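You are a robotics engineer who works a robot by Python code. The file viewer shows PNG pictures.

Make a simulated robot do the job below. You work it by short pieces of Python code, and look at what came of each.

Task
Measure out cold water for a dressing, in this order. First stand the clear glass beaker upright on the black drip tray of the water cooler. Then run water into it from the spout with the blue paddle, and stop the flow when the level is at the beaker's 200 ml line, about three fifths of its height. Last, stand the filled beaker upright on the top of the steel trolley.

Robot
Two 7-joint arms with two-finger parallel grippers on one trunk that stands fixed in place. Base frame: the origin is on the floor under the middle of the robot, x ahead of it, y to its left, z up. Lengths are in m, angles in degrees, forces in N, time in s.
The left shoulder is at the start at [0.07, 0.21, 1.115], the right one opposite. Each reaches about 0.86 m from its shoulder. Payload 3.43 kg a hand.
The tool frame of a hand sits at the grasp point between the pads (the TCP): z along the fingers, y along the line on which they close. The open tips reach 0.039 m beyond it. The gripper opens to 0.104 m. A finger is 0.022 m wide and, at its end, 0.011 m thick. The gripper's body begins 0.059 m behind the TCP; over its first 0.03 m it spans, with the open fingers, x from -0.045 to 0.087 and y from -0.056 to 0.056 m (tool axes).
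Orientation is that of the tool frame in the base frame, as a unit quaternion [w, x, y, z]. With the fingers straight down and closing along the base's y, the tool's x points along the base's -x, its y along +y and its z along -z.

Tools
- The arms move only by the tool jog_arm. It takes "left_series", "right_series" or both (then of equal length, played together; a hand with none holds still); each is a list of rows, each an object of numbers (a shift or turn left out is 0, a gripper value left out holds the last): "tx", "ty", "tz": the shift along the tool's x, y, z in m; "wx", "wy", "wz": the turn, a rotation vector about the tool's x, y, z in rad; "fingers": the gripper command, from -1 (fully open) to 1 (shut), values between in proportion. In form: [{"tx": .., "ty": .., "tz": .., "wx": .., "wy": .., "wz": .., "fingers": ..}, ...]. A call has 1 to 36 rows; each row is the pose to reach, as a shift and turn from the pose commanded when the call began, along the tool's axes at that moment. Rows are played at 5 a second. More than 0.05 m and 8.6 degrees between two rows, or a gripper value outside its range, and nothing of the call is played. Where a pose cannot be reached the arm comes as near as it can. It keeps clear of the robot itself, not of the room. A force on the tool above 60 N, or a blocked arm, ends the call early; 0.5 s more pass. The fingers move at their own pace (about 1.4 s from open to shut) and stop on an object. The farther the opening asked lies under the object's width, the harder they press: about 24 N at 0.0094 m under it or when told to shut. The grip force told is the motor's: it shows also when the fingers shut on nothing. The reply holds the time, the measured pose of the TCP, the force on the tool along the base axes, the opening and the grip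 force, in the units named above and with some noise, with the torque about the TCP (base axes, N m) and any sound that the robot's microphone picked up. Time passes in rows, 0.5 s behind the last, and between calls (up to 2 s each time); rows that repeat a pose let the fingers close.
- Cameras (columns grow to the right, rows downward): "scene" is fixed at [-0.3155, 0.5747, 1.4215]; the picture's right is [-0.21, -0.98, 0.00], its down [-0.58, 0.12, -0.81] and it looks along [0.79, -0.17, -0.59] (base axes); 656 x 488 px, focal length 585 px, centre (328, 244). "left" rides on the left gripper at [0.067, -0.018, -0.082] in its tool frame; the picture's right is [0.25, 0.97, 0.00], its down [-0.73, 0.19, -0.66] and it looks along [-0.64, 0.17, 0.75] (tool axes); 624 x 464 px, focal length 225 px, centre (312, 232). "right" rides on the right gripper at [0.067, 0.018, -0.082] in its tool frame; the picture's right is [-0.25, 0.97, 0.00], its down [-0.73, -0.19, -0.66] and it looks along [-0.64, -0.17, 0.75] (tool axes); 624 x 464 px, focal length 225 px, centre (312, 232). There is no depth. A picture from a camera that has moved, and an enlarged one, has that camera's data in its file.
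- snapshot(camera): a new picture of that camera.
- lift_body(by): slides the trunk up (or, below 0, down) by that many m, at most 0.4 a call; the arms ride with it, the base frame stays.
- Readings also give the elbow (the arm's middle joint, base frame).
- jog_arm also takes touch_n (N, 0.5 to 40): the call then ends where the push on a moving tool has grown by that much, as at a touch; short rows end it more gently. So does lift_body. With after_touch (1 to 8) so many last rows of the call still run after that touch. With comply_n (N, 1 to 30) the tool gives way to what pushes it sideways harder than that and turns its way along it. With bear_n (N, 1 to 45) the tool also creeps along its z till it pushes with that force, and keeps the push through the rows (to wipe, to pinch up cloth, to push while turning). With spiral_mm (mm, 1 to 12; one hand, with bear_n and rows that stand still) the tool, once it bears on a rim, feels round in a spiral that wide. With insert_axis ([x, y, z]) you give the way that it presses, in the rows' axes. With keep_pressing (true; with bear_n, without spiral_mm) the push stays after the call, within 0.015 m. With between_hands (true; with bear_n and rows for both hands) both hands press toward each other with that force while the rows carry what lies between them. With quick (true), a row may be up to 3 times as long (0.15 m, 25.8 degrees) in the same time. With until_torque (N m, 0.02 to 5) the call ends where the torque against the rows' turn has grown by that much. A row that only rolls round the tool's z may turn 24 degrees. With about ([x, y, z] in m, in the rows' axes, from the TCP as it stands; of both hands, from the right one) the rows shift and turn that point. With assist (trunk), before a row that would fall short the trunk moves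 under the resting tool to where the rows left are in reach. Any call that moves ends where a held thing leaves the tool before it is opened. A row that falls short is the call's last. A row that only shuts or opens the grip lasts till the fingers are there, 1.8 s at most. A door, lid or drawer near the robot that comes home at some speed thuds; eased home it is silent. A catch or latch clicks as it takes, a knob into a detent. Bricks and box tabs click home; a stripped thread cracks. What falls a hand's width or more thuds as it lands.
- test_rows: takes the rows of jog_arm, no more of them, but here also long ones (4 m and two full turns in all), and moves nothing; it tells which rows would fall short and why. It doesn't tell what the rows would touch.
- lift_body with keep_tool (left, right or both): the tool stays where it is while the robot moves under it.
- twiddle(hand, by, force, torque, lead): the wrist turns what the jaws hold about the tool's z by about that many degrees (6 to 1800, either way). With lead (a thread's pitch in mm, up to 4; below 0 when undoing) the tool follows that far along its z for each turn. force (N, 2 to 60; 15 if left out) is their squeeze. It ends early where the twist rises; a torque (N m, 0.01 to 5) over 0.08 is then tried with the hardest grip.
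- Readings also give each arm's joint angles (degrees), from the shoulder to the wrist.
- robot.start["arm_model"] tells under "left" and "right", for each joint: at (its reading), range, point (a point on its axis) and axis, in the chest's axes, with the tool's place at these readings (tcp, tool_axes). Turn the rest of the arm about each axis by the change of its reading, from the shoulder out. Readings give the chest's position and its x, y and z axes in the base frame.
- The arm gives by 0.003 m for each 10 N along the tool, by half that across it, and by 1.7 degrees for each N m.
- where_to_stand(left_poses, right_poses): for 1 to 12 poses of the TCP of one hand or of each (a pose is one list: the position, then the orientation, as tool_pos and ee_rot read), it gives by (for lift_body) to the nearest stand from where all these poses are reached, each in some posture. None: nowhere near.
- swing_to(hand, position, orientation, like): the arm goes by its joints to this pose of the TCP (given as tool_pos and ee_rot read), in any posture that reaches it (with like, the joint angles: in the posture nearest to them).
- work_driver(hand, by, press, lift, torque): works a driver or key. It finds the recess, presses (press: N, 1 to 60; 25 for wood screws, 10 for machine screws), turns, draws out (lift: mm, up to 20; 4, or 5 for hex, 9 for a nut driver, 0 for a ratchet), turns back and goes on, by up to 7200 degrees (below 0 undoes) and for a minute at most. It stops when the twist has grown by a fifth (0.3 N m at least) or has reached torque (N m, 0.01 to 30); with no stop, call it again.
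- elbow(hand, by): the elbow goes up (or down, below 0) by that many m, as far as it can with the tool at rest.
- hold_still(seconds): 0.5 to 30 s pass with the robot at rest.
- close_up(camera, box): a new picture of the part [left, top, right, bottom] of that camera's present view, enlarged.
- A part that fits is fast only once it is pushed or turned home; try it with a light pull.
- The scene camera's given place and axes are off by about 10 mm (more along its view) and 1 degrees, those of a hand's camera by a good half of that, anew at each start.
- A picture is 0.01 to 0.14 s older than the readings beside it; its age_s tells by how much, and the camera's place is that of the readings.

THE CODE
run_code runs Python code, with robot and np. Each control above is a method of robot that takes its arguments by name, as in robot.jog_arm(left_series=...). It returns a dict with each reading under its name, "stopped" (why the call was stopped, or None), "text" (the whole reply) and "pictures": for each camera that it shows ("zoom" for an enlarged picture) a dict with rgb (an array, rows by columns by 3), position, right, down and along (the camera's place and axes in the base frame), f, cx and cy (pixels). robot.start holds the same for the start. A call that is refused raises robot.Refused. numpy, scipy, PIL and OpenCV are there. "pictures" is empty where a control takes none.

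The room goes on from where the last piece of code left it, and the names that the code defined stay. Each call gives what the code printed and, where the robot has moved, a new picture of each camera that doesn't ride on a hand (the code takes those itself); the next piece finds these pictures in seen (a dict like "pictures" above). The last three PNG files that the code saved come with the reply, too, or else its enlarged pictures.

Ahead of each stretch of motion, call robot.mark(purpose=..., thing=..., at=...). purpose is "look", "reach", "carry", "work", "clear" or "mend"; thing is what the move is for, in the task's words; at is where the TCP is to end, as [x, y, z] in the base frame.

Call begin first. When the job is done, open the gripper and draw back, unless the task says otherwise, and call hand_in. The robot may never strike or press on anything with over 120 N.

Request:
begin()

```text
The code runs in /workdir/runs/start0.
t: 0.0
left_tool_pos: [0.3681, 0.4909, 1.1515]
left_ee_rot: [-0.001, -0.001, 1.0, -0.001]
left_force: [-0.7, -0.5, 0.0]
left_wrist_torque: [-0.01, 0.02, 0.02]
left_grip_width: 0.104
left_grasp_force: 0.0
left_joint angles: [-5.2, 145.8, -1.8, 92.3, -75.6, 54.9, 101.6]
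left_elbow: [0.127, 0.4088, 1.4036]
right_tool_pos: [0.4411, 0.0665, 1.1949]
right_ee_rot: [-0.001, 0.001, 1.0, 0.0]
right_force: [-0.1, 0.5, -0.5]
right_wrist_torque: [0.0, 0.01, -0.01]
right_grip_width: 0.1043
right_grasp_force: 0.2
right_joint angles: [149.9, -14.1, -119.4, 64.8, -84.0, 70.3, 156.0]
right_elbow: [0.2532, -0.0966, 1.4017]
trunk travel left (down, up): [-0.609, 0.331]
chest position: [0.0031, 0.0024, 1.1139]
chest axes: [[1.0, 0.0, -0.0029], [0.0, 1.0, -0.0023], [0.0029, 0.0023, 1.0]]
at 0 s; pictures: scene
```

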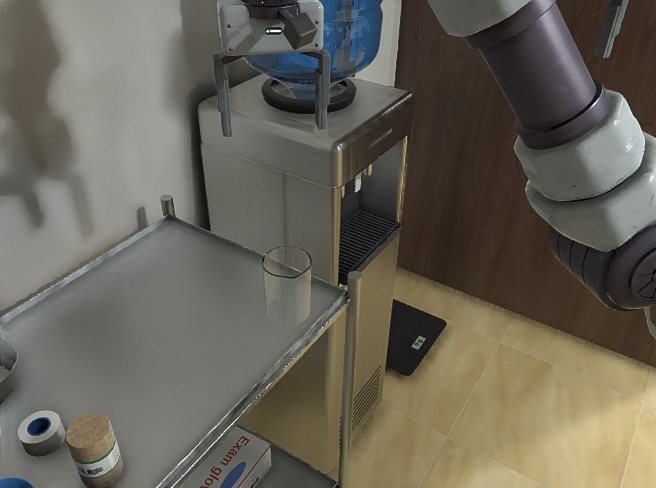

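```python
from PIL import Image
import cv2, json
print(robot.start.keys())
print(robot.start['arm_model'])
def save(p,name,scale=1):
    im=Image.fromarray(p['rgb'].astype(np.uint8))
    if scale!=1: im=im.resize((int(im.width*scale),int(im.height*scale)),Image.LANCZOS)
    im.save(name)
def snap(c,name=None,scale=1.5):
    r=robot.snapshot(camera=c); p=r['pictures'][c]
    save(p,name or c+'.png',scale); return p
L0=snap('left');R0=snap('right');S0=snap('scene',scale=2)
for p in (L0,R0,S0): print({k:v for k,v in p.items() if k!='rgb'})
```

```text
dict_keys(['stopped', 'text', 't', 'left_tool_pos', 'left_ee_rot', 'left_force', 'left_wrist_torque', 'left_grip_width', 'left_grasp_force', 'left_joint angles', 'left_elbow', 'right_tool_pos', 'right_ee_rot', 'right_force', 'right_wrist_torque', 'right_grip_width', 'right_grasp_force', 'right_joint angles', 'right_elbow', 'trunk travel left (down, up)', 'chest position', 'chest axes', 'pictures', 'arm_model'])
{'left': {'at': [-5.22, 145.81, -1.82, 92.27, -75.6, 54.86, 101.64], 'range': [[-66.0, 170.0], [-23.0, 147.0], [-147.0, 147.0], [2.0, 144.0], [-84.0, 84.0], [-115.0, 115.0], [-172.0, 172.0]], 'point': [[0.0668, 0.1363, 0.0008], [0.0668, 0.2069, 0.0009], [0.0746, 0.2666, 0.0888], [0.1228, 0.4066, 0.2908], [0.3472, 0.4246, 0.2847], [0.3599, 0.4854, 0.2414], [0.3602, 0.4856, 0.1864]], 'axis': [[0.0, -1.0, -0.0023], [0.9961, 0.0002, -0.0882], [-0.0729, -0.5601, -0.8252], [-0.0811, 0.828, -0.5548], [-0.1123, -0.5607, -0.8204], [-0.9794, 0.2018, -0.0039], [-0.0048, -0.0037, 1.0]], 'slides': [False, False, False, False, False, False, False], 'tcp': [0.3609, 0.4861, 0.0419], 'tool_axes': [[-1.0, 0.0, -0.0048], [0.0, 1.0, 0.0037], [0.0048, 0.0037, -1.0]]}, 'right': {'at': [149.88, -14.09, -119.42, 64.82, -83.95, 70.33, 155.97],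 'range': [[-66.0, 170.0], [-23.0, 147.0], [-147.0, 147.0], [2.0, 144.0], [-84.0, 84.0], [-115.0, 115.0], [-172.0, 172.0]], 'point': [[0.0668, -0.1414, 0.0001], [0.0668, -0.2121, -0.0001], [0.1184, -0.1864, 0.0895], [0.2485, -0.1007, 0.2857], [0.3682, 0.0887, 0.3078], [0.4335, 0.0598, 0.2826], [0.4338, 0.0601, 0.2276]], 'axis': [[0.0, -1.0, -0.0023], [0.8665, 0.0012, -0.4993], [0.4842, 0.2414, 0.841], [-0.8144, 0.4757, 0.3324], [0.3022, -0.1413, 0.9427], [0.4069, 0.9134, 0.0065], [0.0056, 0.0046, -1.0]], 'slides': [False, False, False, False, False, False, False], 'tcp': [0.4346, 0.0607, 0.0831], 'tool_axes': [[-1.0, -0.0004, -0.0056], [-0.0004, 1.0, 0.0046], [0.0056, 0.0046, -1.0]]}}
{'position': array([0.3007, 0.4735, 1.2335]), 'right': array([-0.2521,  0.9677, -0.002 ]), 'down': array([0.7305, 0.1916, 0.6555]), 'along': array([ 0.6347,  0.1638, -0.7551]), 'f': 224.6, 'cx': 312.0, 'cy': 232.0, 'age_s': 0.039}
{'position': array([0.3748, 0.0845, 1.2764]), 'right': array([2.534e-01, 9.674e-01, 7.000e-04]), 'down': array([ 0.7288, -0.1913,  0.6574]), 'along': array([ 0.6361, -0.166 , -0.7536]), 'f': 224.6, 'cx': 312.0, 'cy': 232.0, 'age_s': 0.014}
{'position': array([-0.3155,  0.5747,  1.4215]), 'right': array([-0.2051, -0.9787,  0.    ]), 'down': array([-0.5756,  0.1206, -0.8088]), 'along': array([ 0.7916, -0.1658, -0.5881]), 'f': 585.4, 'cx': 328.0, 'cy': 244.0, 'age_s': 0.031}
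at 0 s; pictures: left.png, right.png, scene.png
```

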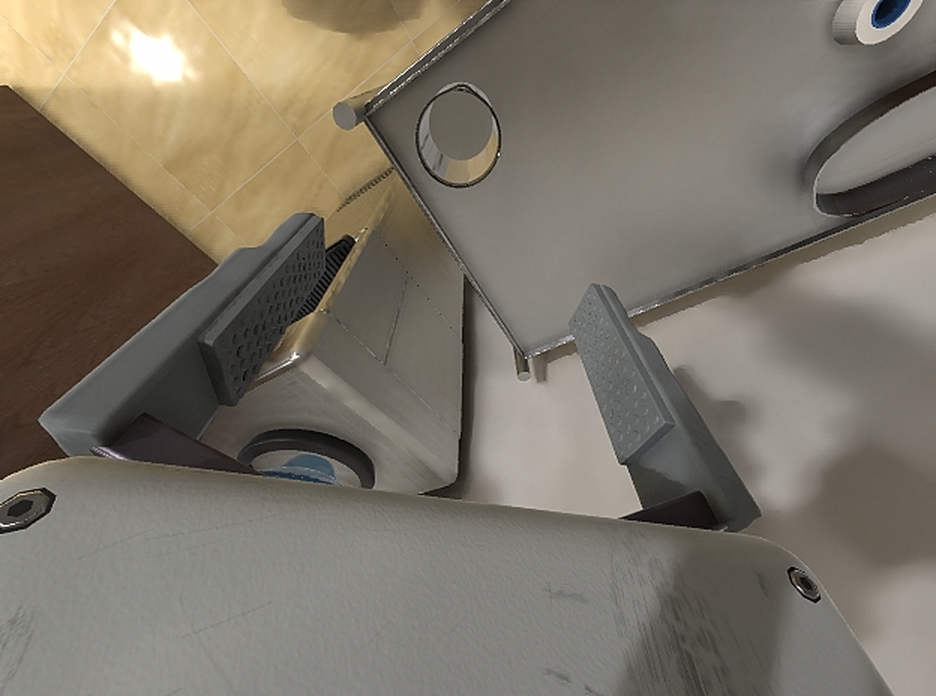

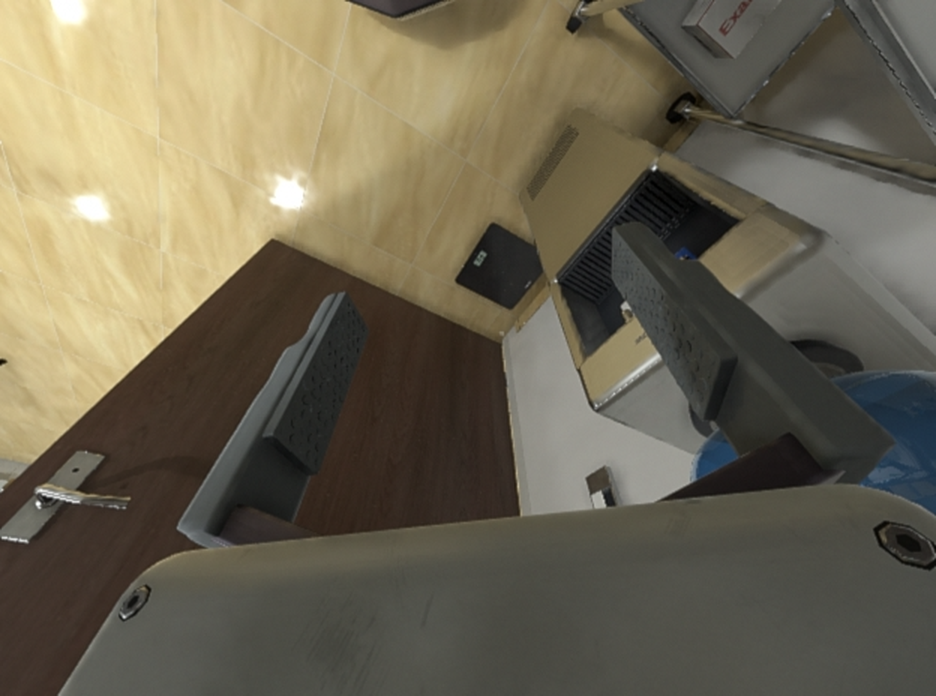

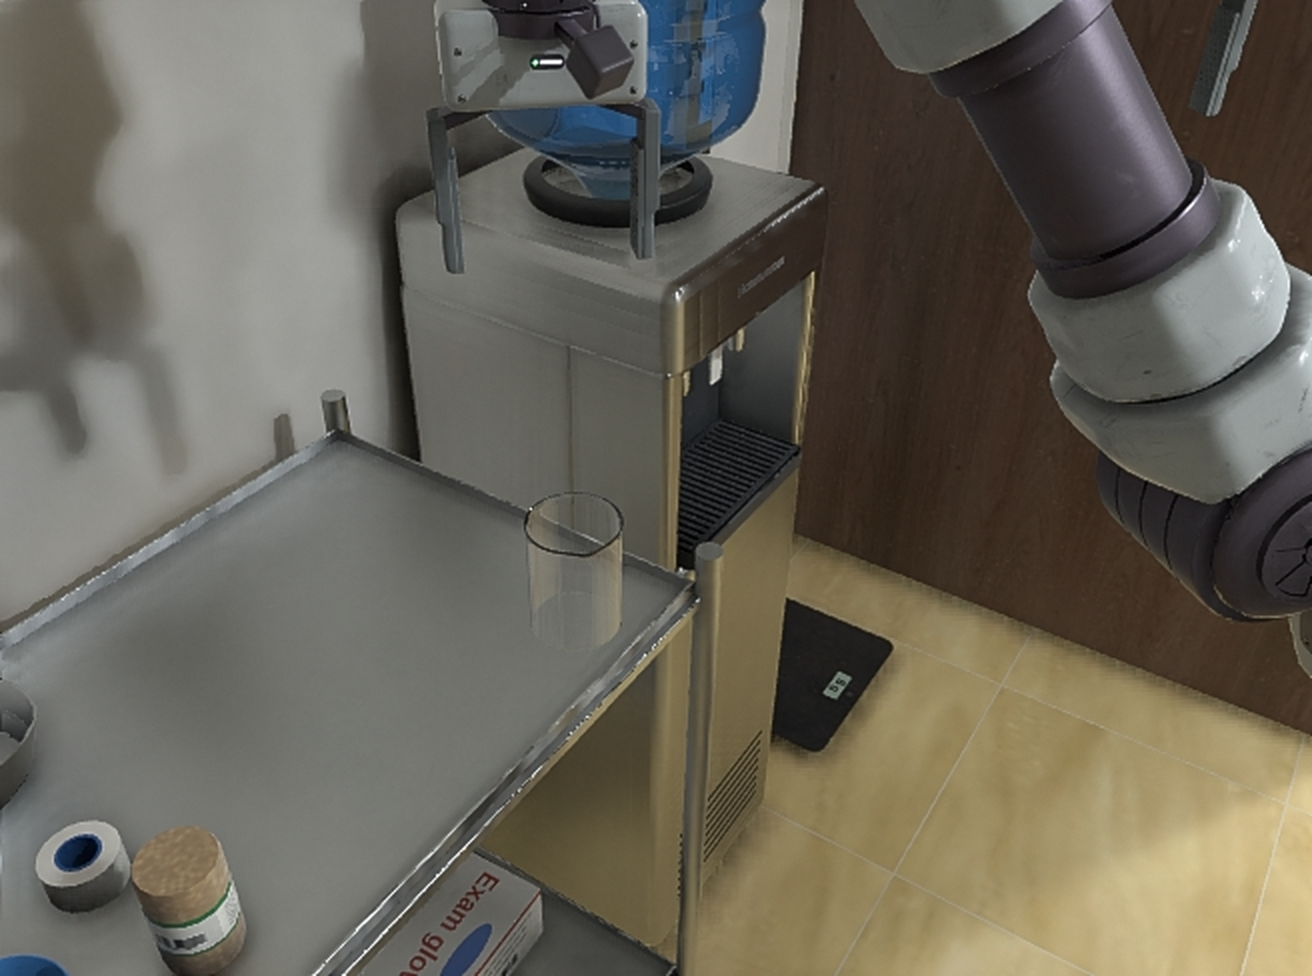

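```python
def zoom(c,box,name,scale=1.5):
    r=robot.close_up(camera=c,box=box); p=r['pictures']['zoom']; save(p,name,scale); 
    print(name,p['rgb'].shape,{k:v for k,v in p.items() if k in('f','cx','cy')}); return p
Z1=zoom('scene',[290,130,450,300],'z1.png')
Z2=zoom('scene',[235,230,375,335],'z2.png')
Z3=zoom('right',[350,90,560,290],'z3.png')
```

```text
z1.png (488, 656, 3) {'f': 1680.4, 'cx': 207.4, 'cy': 327.2}
z2.png (488, 656, 3) {'f': 2720.7, 'cx': 434.9, 'cy': 65.1}
z3.png (464, 624, 3) {'f': 521.1, 'cx': -19.8, 'cy': 329.4}
at 0 s; pictures: z1.png, z2.png, z3.png
```

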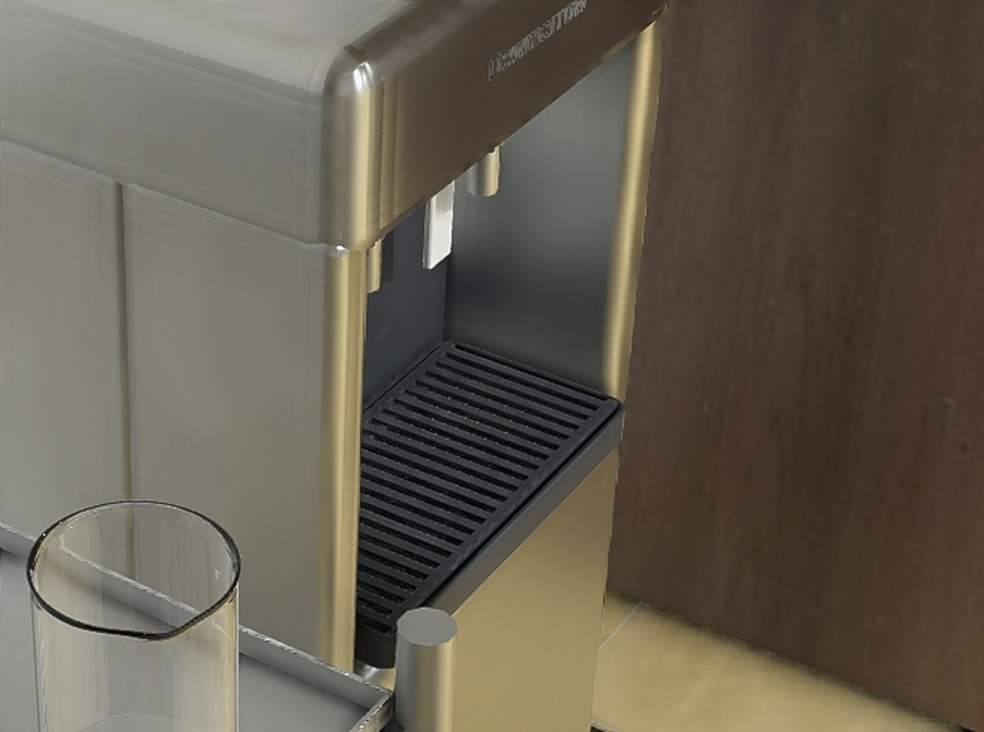

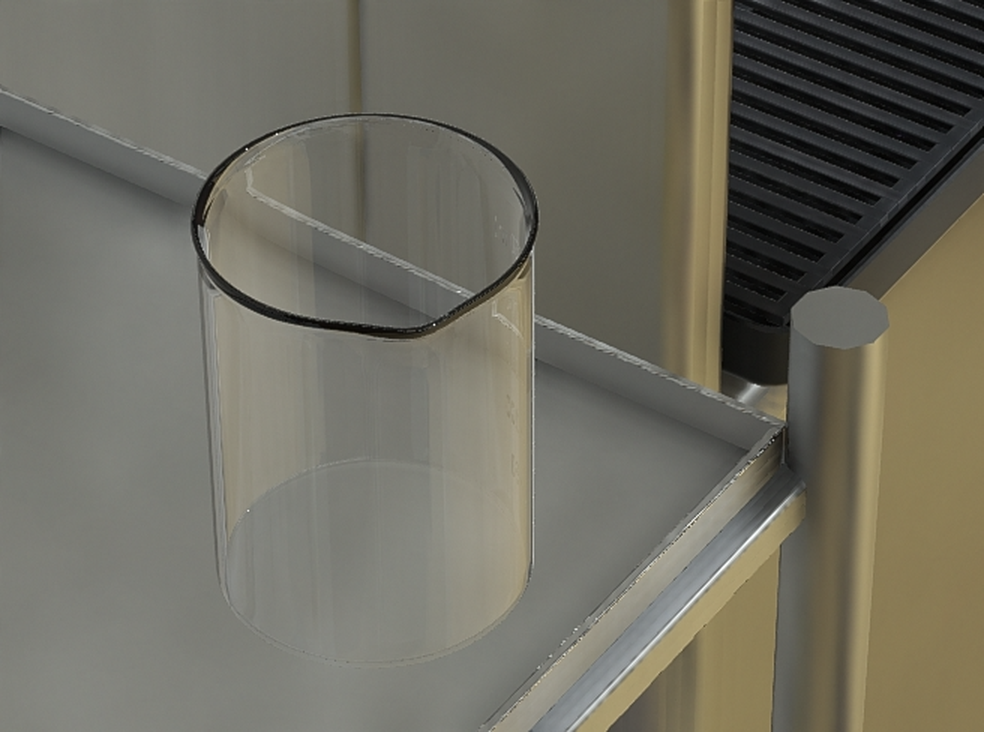

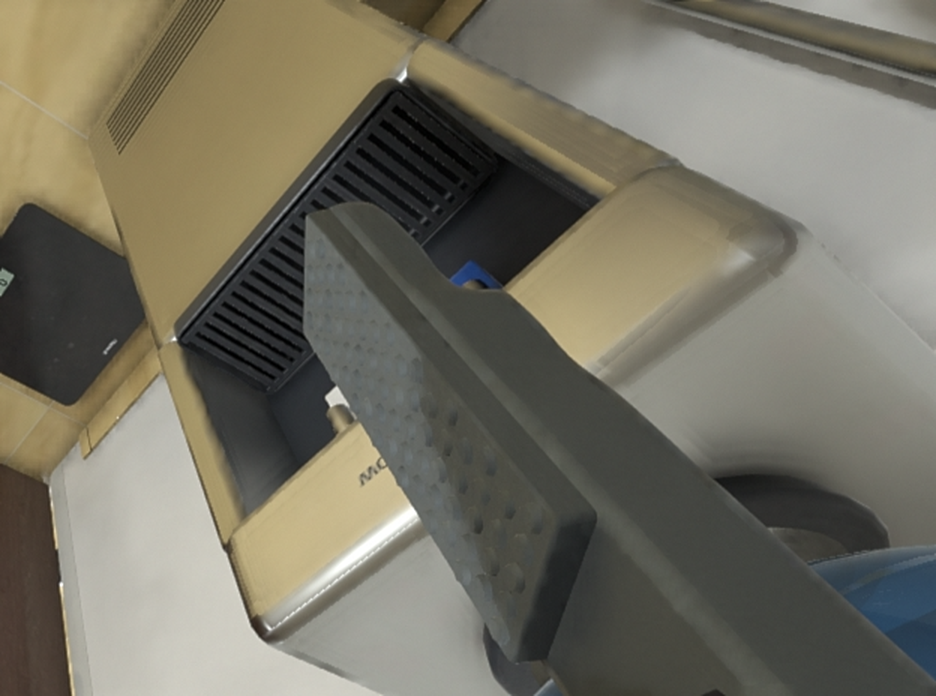

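```python
def ray(p,u,v,s=1):
    u=(u+0.5)/s-0.5 if False else u/s; v=v/s
    d=np.array(p['along'])+(u-p['cx'])/p['f']*np.array(p['right'])+(v-p['cy'])/p['f']*np.array(p['down'])
    return np.array(p['position']),d/np.linalg.norm(d)
def tri(*rs):
    A=np.zeros((3,3));b=np.zeros(3)
    for o,d in rs:
        M=np.eye(3)-np.outer(d,d);A+=M;b+=M@o
    x=np.linalg.solve(A,b)
    return x.round(4),[round(float(np.linalg.norm(np.cross(x-o,d))),4) for o,d in rs]
def atz(r,z):
    o,d=r; return o+d*(z-o[2])/d[2]
def proj(p,x,s=1):
    q=np.array(x)-np.array(p['position']); z=q@np.array(p['along'])
    return np.stack([(p['cx']+p['f']*(q@np.array(p['right']))/z)*s,(p['cy']+p['f']*(q@np.array(p['down']))/z)*s],-1)
print('post',tri(ray(Z2,839,317,1.5),ray(L0,345,116,1.5)))
print('far post',tri(ray(S0,333,396,2),ray(L0,524,376,1.5)))
print('beaker rim c',tri(ray(Z2,365,221,1.5),ray(L0,459,136,1.5)))
print('tray far front',tri(ray(Z1,622,402,1.5),ray(Z3,177,335,1.5)))
print('tray far back',tri(ray(Z1,447,341,1.5),ray(Z3,272,395,1.5)))
print('tray near front',tri(ray(Z1,385,637,1.5),ray(Z3,395,80,1.5)))
print('white spout tip',tri(ray(Z1,484,192,1.5),ray(Z3,337,411,1.5)))
print('white paddle bottom',tri(ray(Z1,440,261,1.5),ray(Z3,334,392,1.5)))
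print('blue spout tip',tri(ray(Z1,367,288,1.5),ray(Z3,473,287,1.5)))
print('top near corner',tri(ray(Z1,358,70,1.5),ray(Z3,785,240,1.5),ray(L0,297,358,1.5)))
print('top far corner',tri(ray(S0,822,188,2),ray(Z3,268,632,1.5)))
print('head near bottom corner',tri(ray(Z1,345,250,1.5),ray(Z3,662,166,1.5)))
print('head far bottom corner',tri(ray(Z1,664,14,1.5),ray(Z3,228,546,1.5)))
Z4=zoom('left',[210,20,390,160],'z4.png')
Z5=zoom('right',[380,140,480,230],'z5.png')
```

```text
post (array([0.3729, 0.379 , 0.8446]), [0.0089, 0.0089])
far post (array([0.6818, 0.6759, 0.8308]), [0.0065, 0.0065])
beaker rim c (array([0.3539, 0.4869, 0.9003]), [0.0086, 0.0086])
tray far front (array([0.765 , 0.1751, 0.6527]), [0.0002, 0.0002])
tray far back (array([0.8495, 0.2545, 0.6527]), [0.0035, 0.0035])
tray near front (array([0.5954, 0.3468, 0.6515]), [0.001, 0.001])
white spout tip (array([0.7661, 0.2613, 0.7958]), [0.004, 0.004])
white paddle bottom (array([0.7882, 0.2772, 0.7444]), [0.0041, 0.0041])
blue spout tip (array([0.6824, 0.3414, 0.7994]), [0.0043, 0.0043])
top near corner (array([0.5796, 0.365 , 0.9702]), [0.0076, 0.0053, 0.0063])
top far corner (array([0.7985, 0.1663, 0.9588]), [0.0036, 0.0036])
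head near bottom corner (array([0.5831, 0.3749, 0.8822]), [0.0047, 0.0047])
head far bottom corner (array([0.8076, 0.1604, 0.8679]), [0.0074, 0.0074])
z4.png (464, 624, 3) {'f': 744.4, 'cx': 351.8, 'cy': 702.6}
z5.png (464, 624, 3) {'f': 1157.9, 'cx': -296.4, 'cy': 474.3}
at 0 s; pictures: z4.png, z5.png
```

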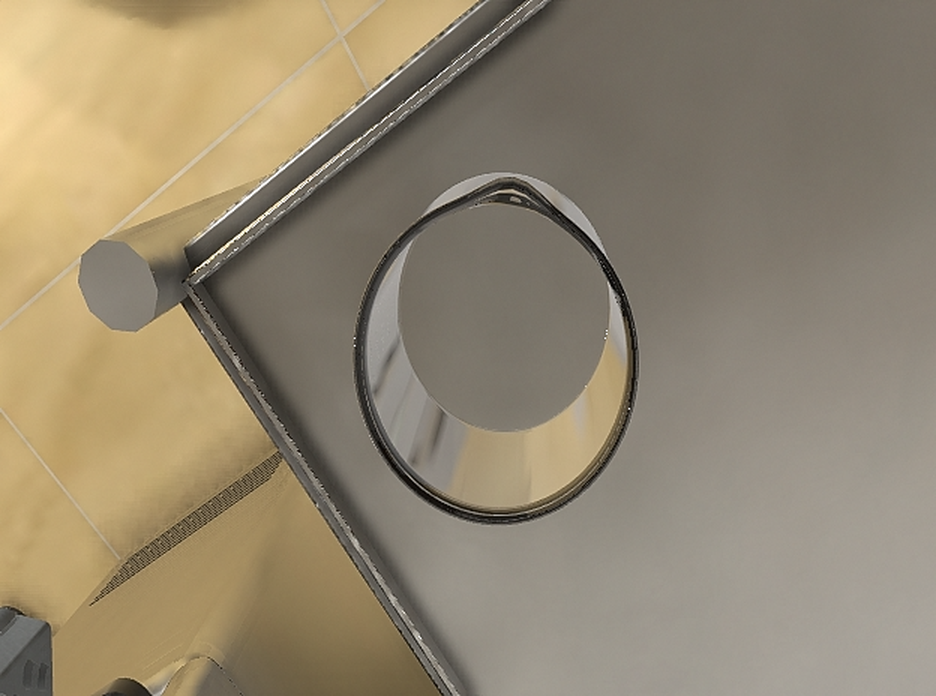

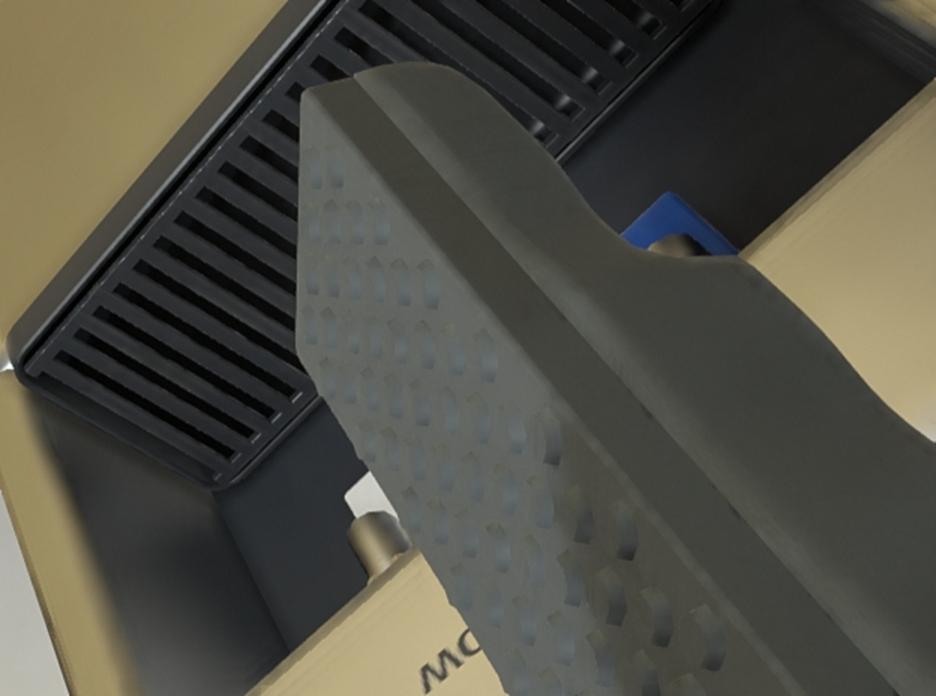

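```python
Z6=zoom('scene',[200,40,345,150],'z6.png')
Z7=zoom('scene',[560,0,656,72],'z7.png')
from scipy.spatial.transform import Rotation as Rot
def q2R(q): return Rot.from_quat([q[1],q[2],q[3],q[0]]).as_matrix()
def R2q(R):
    q=Rot.from_matrix(R).as_quat(); return [float(q[3]),float(q[0]),float(q[1]),float(q[2])]
st=robot.start
PL0=np.array(st['left_tool_pos']);RL0=q2R(st['left_ee_rot']);PR0=np.array(st['right_tool_pos']);RR0=q2R(st['right_ee_rot'])
for sy in(1,-1):
  for y in (0.052,0.063):
    for x in (0.011,-0.011):
        print(sy*y,x,proj(Z6,PL0+RL0@[x,sy*y,0.039],1.5).round(),proj(Z7,PR0+RR0@[x,sy*y,0.039],1.5).round())
```

```text
z6.png (488, 656, 3) {'f': 2597.0, 'cx': 574.2, 'cy': 905.0}
z7.png (488, 656, 3) {'f': 3967.6, 'cx': -1567.1, 'cy': 1653.8}
0.052 0.011 [284. 594.] [-226.  530.]
0.052 -0.011 [273. 546.] [-301.  481.]
0.063 0.011 [224. 600.] [-299.  536.]
0.063 -0.011 [215. 551.] [-374.  486.]
-0.052 0.011 [835. 545.] [453. 482.]
-0.052 -0.011 [812. 498.] [365. 435.]
-0.063 0.011 [892. 539.] [524. 477.]
-0.063 -0.011 [868. 493.] [434. 430.]
at 0 s; pictures: z6.png, z7.png
```

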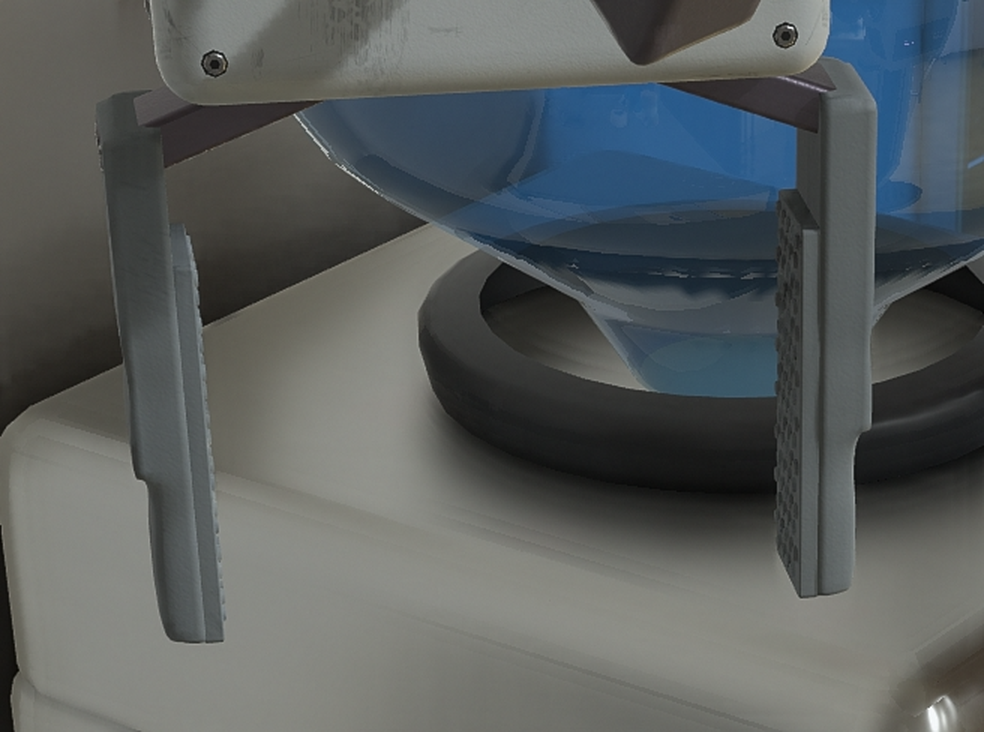

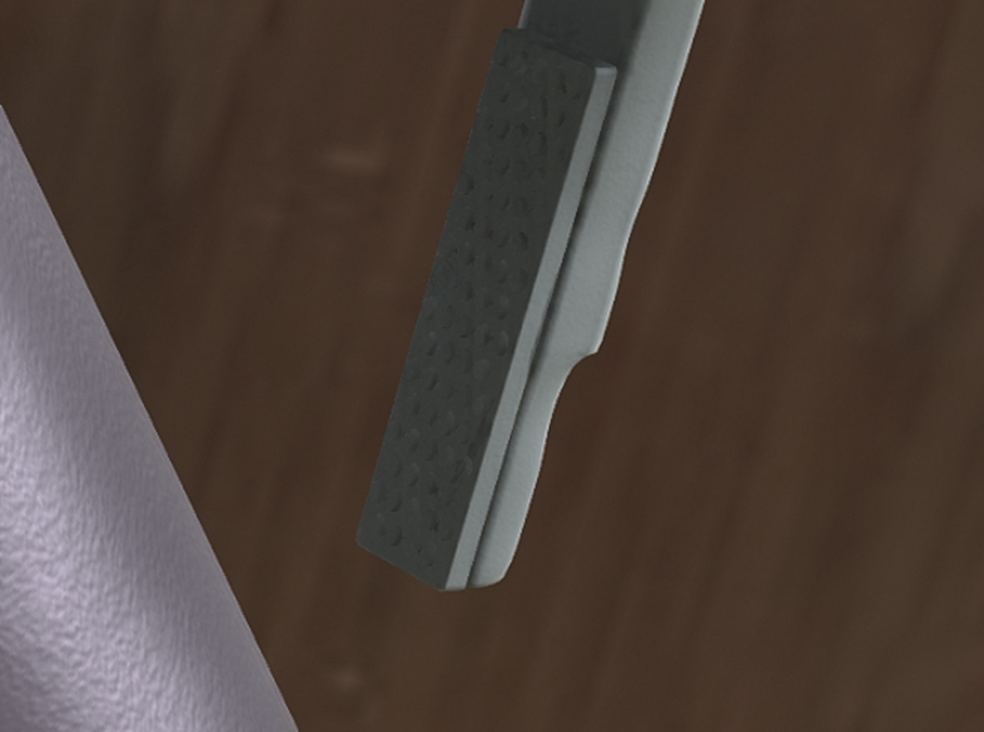

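```python
def overlay(p,pts,name,s=1.5,lines=(),col=(255,0,0)):
    im=np.array(Image.fromarray(p['rgb'].astype(np.uint8)).resize((int(p['rgb'].shape[1]*s),int(p['rgb'].shape[0]*s)),Image.LANCZOS))
    for x in pts:
        u=proj(p,x,s); cv2.circle(im,(int(round(u[0])),int(round(u[1]))),2,col,-1)
    for l in lines:
        l=np.array(l); z=(l-p['position'])@p['along']
        if z.min()<0.005: continue
        u=proj(p,l,s); cv2.polylines(im,[np.round(u*16).astype(np.int32)],False,(0,255,0),1,cv2.LINE_AA,4)
    Image.fromarray(im).save(name)
Z8=zoom('left',[170,110,440,260],'z8.png',2)
Z9=zoom('right',[185,110,455,260],'z9.png',2)
overlay(Z8,[PL0+RL0@[x,y,0.039] for x in(.011,-.011) for y in(.052,-.052)],'z8.png',2)
overlay(Z9,[PR0+RR0@[x,y,0.039] for x in(.011,-.011) for y in(.052,-.052)],'z9.png',2)
for x in(.011,-.011):
    for y in(.052,-.052): print(x,y,proj(Z8,PL0+RL0@[x,y,0.039],2).round(),proj(Z9,PR0+RR0@[x,y,0.039],2).round())
```

```text
z8.png (464, 624, 3) {'f': 519.1, 'cx': 328.2, 'cy': 340.6}
z9.png (464, 624, 3) {'f': 519.1, 'cx': 293.5, 'cy': 340.6}
0.011 0.052 [1055.  494.] [991. 290.]
0.011 -0.052 [250. 299.] [181. 488.]
-0.011 0.052 [981. 620.] [992. 454.]
-0.011 -0.052 [250. 462.] [256. 615.]
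at 0 s; pictures: z8.png, z9.png
```

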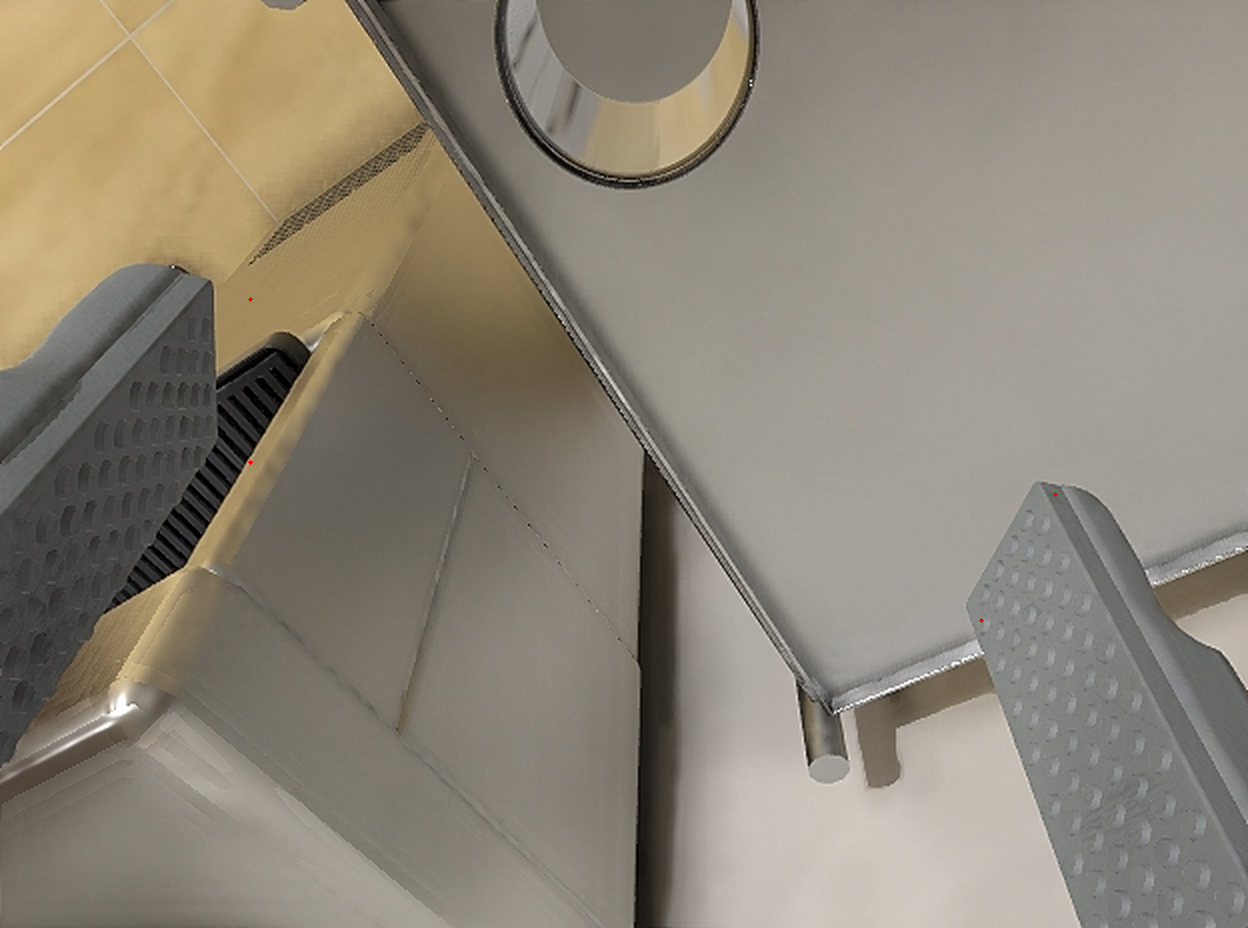

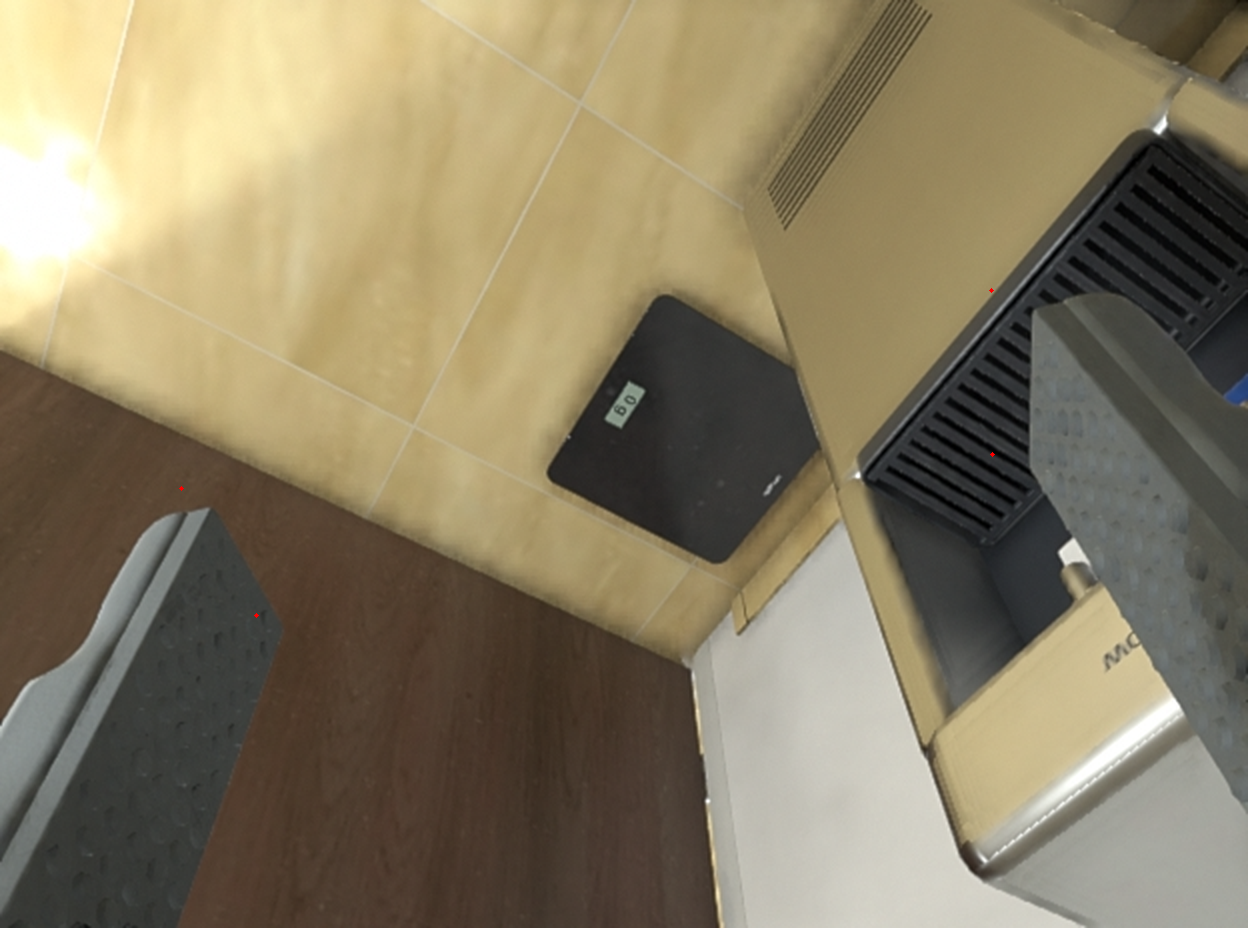

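```python
for n,r in [('A s',ray(S0,894,873,2)),('B s',ray(S0,1003,685,2)),('C s',ray(S0,1283,801,2)),('A r',ray(Z9,581,103,2)),('B r',ray(Z9,415,427,2)),('C r',ray(Z9,72,258,2)),('L',ray(Z8,130,37,2)),('R',ray(R0,335,72,1.5))]:
    print(n,atz(r,0).round(3))
Za=zoom('scene',[360,250,656,488],'za.png',2)
Zb=zoom('left',[0,0,260,195],'zb.png',2)
Zc=zoom('right',[330,0,624,220],'zc.png',2)
```

```text
A s [0.618 0.034 0.   ]
B s [ 0.929 -0.28   0.   ]
C s [ 0.617 -0.588  0.   ]
A r [0.636 0.01  0.   ]
B r [ 0.955 -0.305  0.   ]
C r [ 0.641 -0.625  0.   ]
L [ 0.629 -0.     0.   ]
R [ 0.315 -0.302  0.   ]
za.png (488, 656, 3) {'f': 1200.3, 'cx': -16.5, 'cy': -12.3}
zb.png (464, 624, 3) {'f': 534.4, 'cx': 742.4, 'cy': 552.0}
zc.png (464, 624, 3) {'f': 473.7, 'cx': -34.0, 'cy': 489.3}
at 0 s; pictures: za.png, zb.png, zc.png
```

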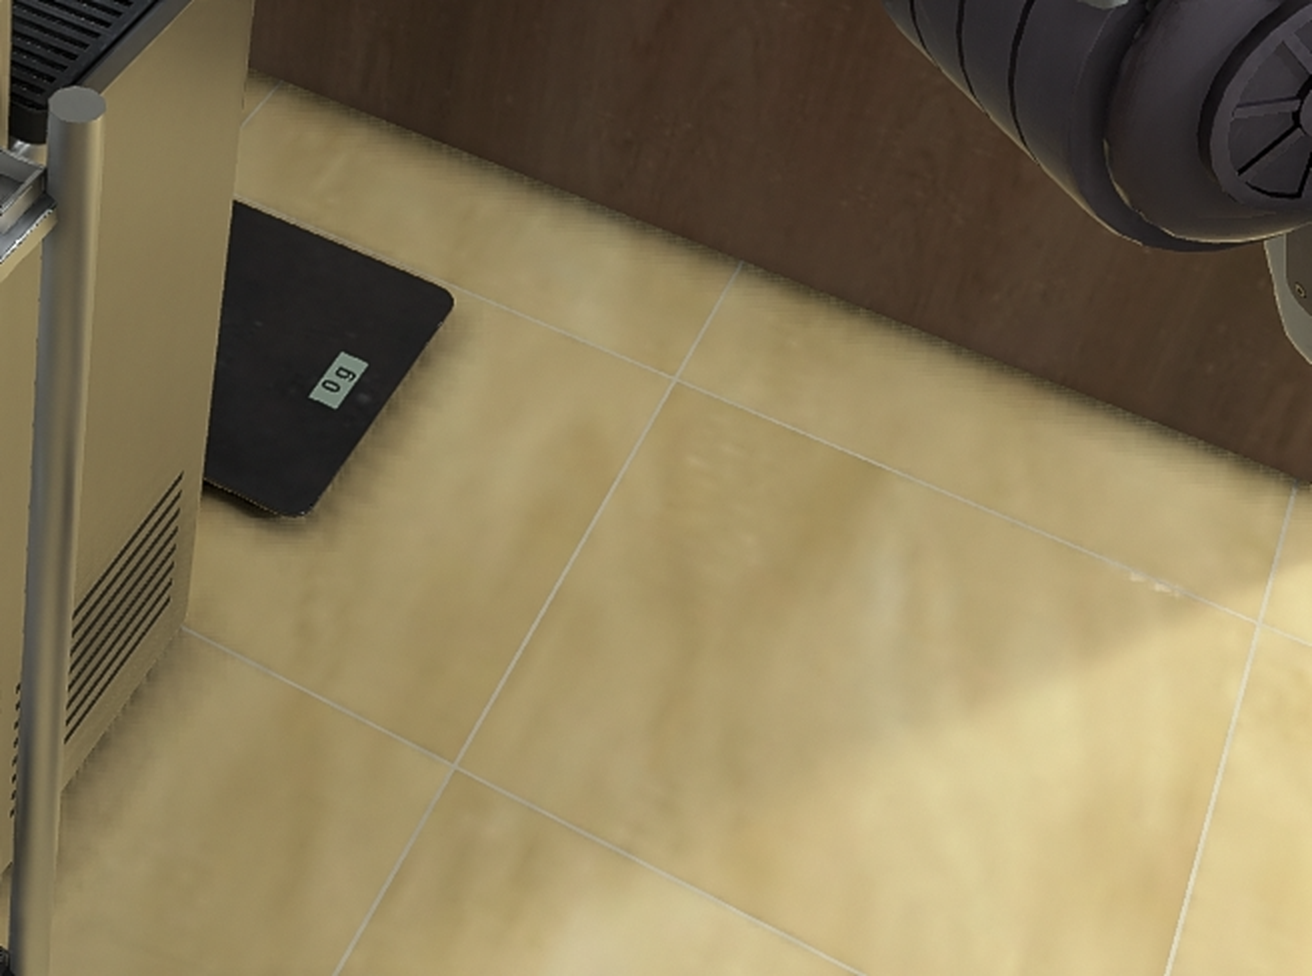

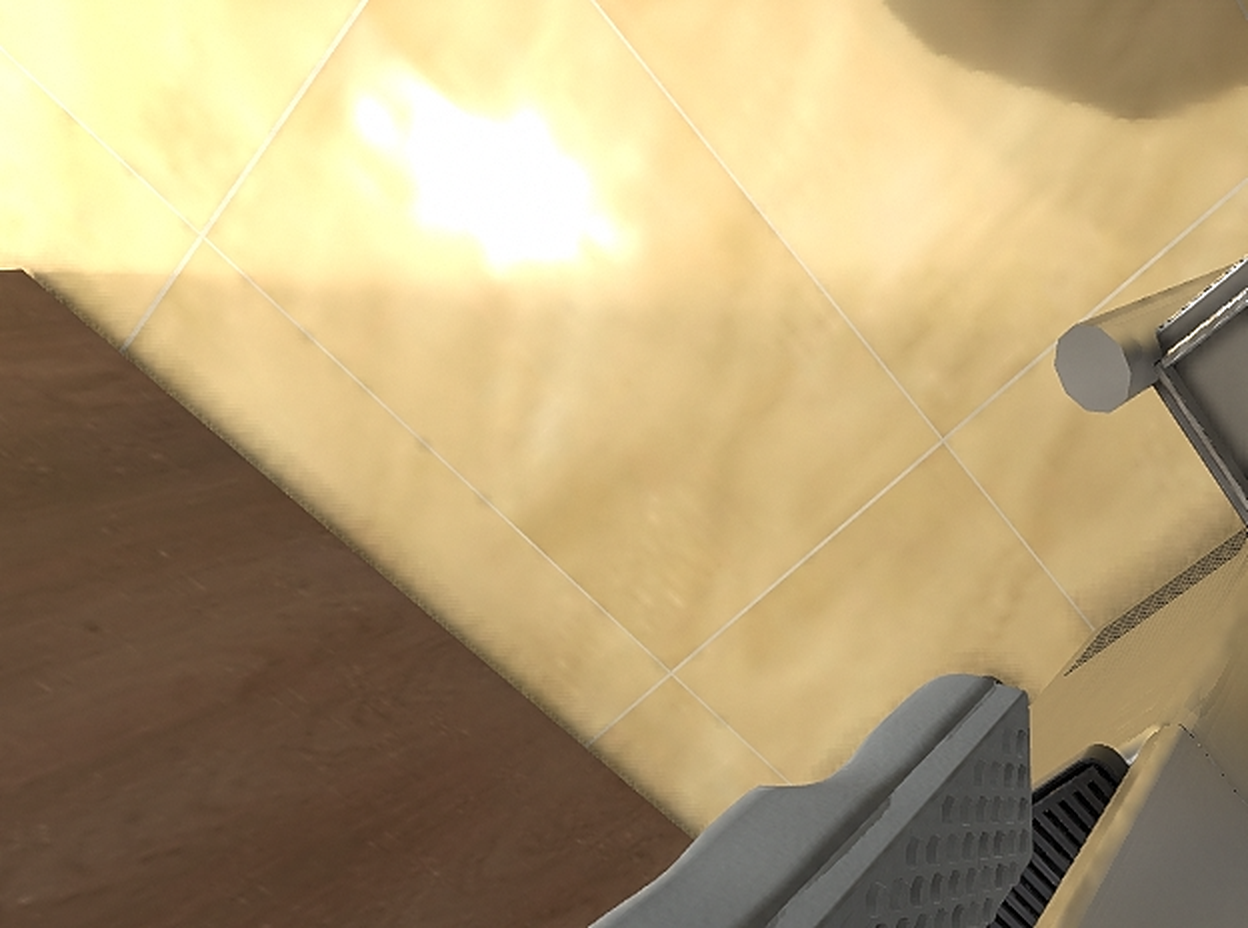

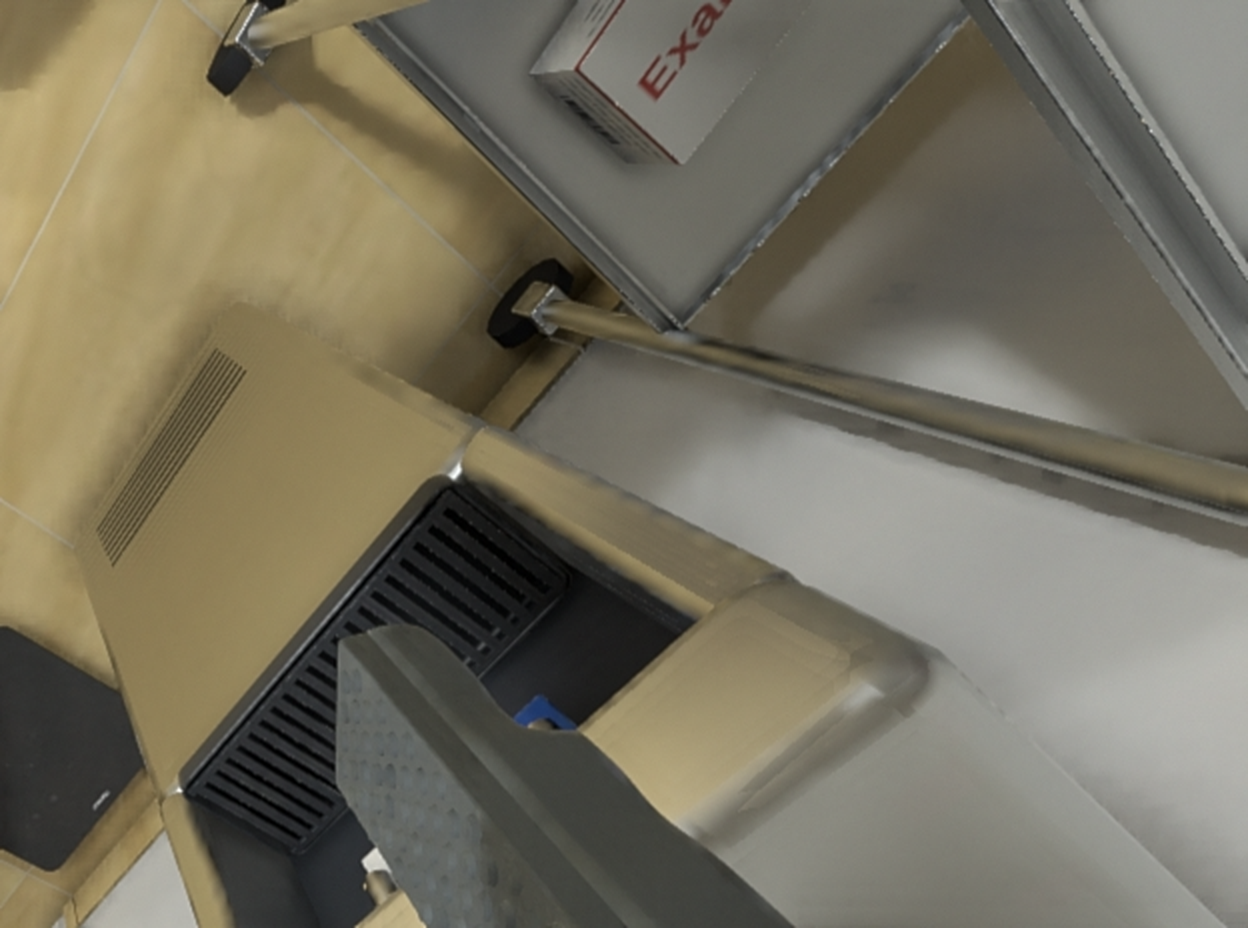

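```python
from scipy.optimize import least_squares
for p in (S0,Z1,Z2,Z6,Z7,Za): p['cam']='scene'
for p in (L0,Z4,Z8,Zb): p['cam']='left'
for p in (R0,Z3,Z5,Z9,Zc): p['cam']='right'
CAL={c:np.zeros(6) for c in('scene','left','right')}
def cor(p,cal=None):
    c=(cal or CAL)[p['cam']]
    M=np.stack([p['right'],p['down'],p['along']],1)
    U,_,Vt=np.linalg.svd(M);M=U@Vt
    M2=M@Rot.from_rotvec(c[3:]).as_matrix()
    q=dict(p);q['position']=np.array(p['position'])+M@c[:3];q['right'],q['down'],q['along']=M2.T
    return q
# (pic,u,v,scale)
free={
 'post':[(Z2,839,317,1.5),(Zb,1093,366,2),(Z4,118,285,1.5)],
 'farpost':[(S0,333,396,2),(Z8,829,768,2)],
 'disp':[(Za,338,380,2),(Z9,625,404,2)],
 'grille_far_top':[(Za,182,474,2),(Z9,784,228,2),(Z8,249,265,2)],
 'seam_top':[(Z1,122,184,1.5),(Z8,400,731,2)],
 'tr_corner':[(Z2,782,424,1.5),(Z4,190,284,1.5)],
 'tray_fb':[(Z1,447,341,1.5),(Z5,217,489,1.5)],
 'lip':[(Z2,420,333,1.5),(Z4,511,181,1.5)],
}
floor={(0,0):[(Za,455,767,2),(Z9,581,103,2),(Zb,944,440,2)],(1,0):[(Za,675,380,2),(Z9,415,427,2),(Zb,672,673,2)],(1,-1):[(Za,1258,623,2),(Z9,72,258,2),(Zb,202,235,2)],(0,-1):[(R0,335,72,1.5)]}
fing=[(Z6,223,641,1.5,PL0,RL0,1,1),(Z6,800,597,1.5,PL0,RL0,1,-1),(Z6,777,548,1.5,PL0,RL0,-1,-1),(Z7,444,591,1.5,PR0,RR0,1,-1),(Z7,356,542,1.5,PR0,RR0,-1,-1),
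 (Z8,1040,481,2,PL0,RL0,1,1),(Z8,966,606,2,PL0,RL0,-1,1),(Z8,213,280,2,PL0,RL0,1,-1),(Z8,217,441,2,PL0,RL0,-1,-1),
 (Z9,1033,309,2,PR0,RR0,1,1),(Z9,1030,469,2,PR0,RR0,-1,1),(Z9,211,507,2,PR0,RR0,1,-1),(Z9,283,632,2,PR0,RR0,-1,-1)]
def solve():
    names=list(free)
    x0=np.concatenate([np.zeros(18),[0.63,0.0,0.45,-np.pi/4],[0.011,0.052,0.039]]+[tri(*[ray(*o) for o in free[n]])[0] for n in names])
    def res(x,pr=False):
        cal={'scene':x[:6],'left':x[6:12],'right':x[12:18]}
        out=[x[:6]/[.008,.008,.016,.012,.012,.012],x[6:12]/[.004,.004,.007,.007,.007,.007],x[12:18]/[.004,.004,.007,.007,.007,.007],(x[22:25]-[.011,.052,.039])/[.0007,.0007,.001]]
        def ob(n,p,u,v,s,X,sig=None):
            e=(proj(cor(p,cal),X,s)-[u,v]); sig=np.hypot(1.5,0.0007*p['f']*s)
            if pr: print(n,p['cam'],e.round(1))
            out.append(e/sig)
        for i,n in enumerate(names):
            for o in free[n]: ob(n,*o,x[25+3*i:28+3*i])
        a=x[21];e1=np.array([np.cos(a),np.sin(a),0]);e2=np.array([-np.sin(a),np.cos(a),0])
        for k,os in floor.items():
            for o in os: ob(k,*o,np.array([x[18],x[19],0])+x[20]*(k[0]*e1+k[1]*e2))
        for p,u,v,s,P,R,sx,sy in fing: ob('f',p,u,v,s,P+R@(x[22:25]*[sx,sy,1]))
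        return np.concatenate(out)
    r=least_squares(res,x0,loss='soft_l1',x_scale=0.01);res(r.x,True);x=r.x
    sd=np.sqrt(np.diag(np.linalg.inv(r.jac.T@r.jac)))
    CAL.update({'scene':x[:6],'left':x[6:12],'right':x[12:18]})
    print({k:v.round(4) for k,v in CAL.items()},x[18:25].round(4),np.degrees(x[21]))
    for i,n in enumerate(names): print(n,x[25+3*i:28+3*i].round(4),sd[25+3*i:28+3*i].round(4))
solve()
def T(*os): return tri(*[ray(cor(o[0]),*o[1:]) for o in os])
print('beaker rim c',T((Z2,365,221,1.5),(Z4,496,358,1.5)))
print('beaker bot c',T((Z2,376,562,1.5),(Z4,503,302,1.5)))
print('tray far front',T((Z1,622,402,1.5),(Z3,177,335,1.5)))
print('tray near front',T((Z1,385,637,1.5),(Z3,395,80,1.5)))
print('white spout tip',T((Z1,484,189,1.5),(Z5,372,530,1.5)))
print('white paddle bottom right',T((Z1,451,252,1.5),(Z5,344,495,1.5)))
print('blue spout tip',T((Z1,365,286,1.5),(Z5,672,252,1.5)))
```

```text
post scene [ 1.5 -0.4]
post left [0.  1.1]
post left [ 0.4 -1. ]
farpost scene [0.4 0.3]
farpost left [0.2 0.2]
disp scene [1.  0.5]
disp right [0.9 0.4]
grille_far_top scene [ 0.3 -0.3]
grille_far_top right [0.1 0.4]
grille_far_top left [ 0.5 -0.6]
seam_top scene [-1.6 -0.1]
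seam_top left [-0.7 -0.3]
tr_corner scene [-2.9  0.5]
tr_corner left [-0.8 -0.1]
tray_fb scene [0.4 0.5]
tray_fb right [0.2 0.2]
lip scene [ 1.7 -0. ]
lip left [0.4 0.1]
(0, 0) scene [-1.7 -0.3]
(0, 0) right [-0.5 -0.1]
(0, 0) left [ 0.  -0.4]
(1, 0) scene [-0.1 -0.5]
(1, 0) right [ 0.4 -0.3]
(1, 0) left [-0.5  0.2]
(1, -1) scene [0.1 0.8]
(1, -1) right [-0.4 -1. ]
(1, -1) left [0.1 0.5]
(0, -1) right [-1.6  3.4]
f scene [ 0.9 -0.1]
f scene [-0.9 -0.1]
f scene [0.2 0.5]
f scene [-0.3 -0.3]
f scene [ 0.  -1.3]
f left [-1.  -0.5]
f left [0.8 0.6]
f left [ 0.3 -1.1]
f left [-0.1  1.2]
f right [0.3 0.2]
f right [-0.2 -0.3]
f right [0.  0.8]
f right [-0.3 -1.2]
{'scene': array([ 0.0049, -0.0125,  0.0117, -0.0001,  0.0068, -0.0149]), 'left': array([ 0.0031,  0.0015, -0.0001, -0.0041,  0.0003, -0.0014]), 'right': array([-0.0041, -0.0024, -0.0017, -0.0028, -0.0021,  0.0017])} [ 0.6345  0.0043  0.4491 -0.7802  0.0109  0.0532  0.0391] -44.701556881822455
post [0.3722 0.3764 0.8591] [0.0012 0.0006 0.0018]
farpost [0.6566 0.662  0.8566] [0.0044 0.0025 0.0042]
disp [ 0.9835 -0.0283  0.023 ] [0.0075 0.0047 0.0079]
grille_far_top [0.7498 0.1826 0.2096] [0.0047 0.0031 0.0042]
seam_top [0.6506 0.4456 0.8919] [0.0044 0.0013 0.0036]
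tr_corner [0.3724 0.3891 0.8299] [0.0014 0.0008 0.0019]
tray_fb [0.8345 0.2432 0.6725] [0.0033 0.0023 0.0031]
lip [0.3195 0.4769 0.9121] [0.001  0.0005 0.0016]
beaker rim c (array([0.3537, 0.4823, 0.9147]), [0.0007, 0.0007])
beaker bot c (array([0.3541, 0.4823, 0.8207]), [0.0007, 0.0007])
tray far front (array([0.7488, 0.1679, 0.6783]), [0.0021, 0.0021])
tray near front (array([0.587 , 0.3342, 0.6729]), [0.002, 0.002])
white spout tip (array([0.7534, 0.2526, 0.8148]), [0.0008, 0.0008])
white paddle bottom right (array([0.7762, 0.2609, 0.766 ]), [0.0004, 0.0004])
blue spout tip (array([0.6733, 0.3309, 0.8155]), [0.001, 0.001])
at 0 s; pictures: none, as the robot has not moved
```

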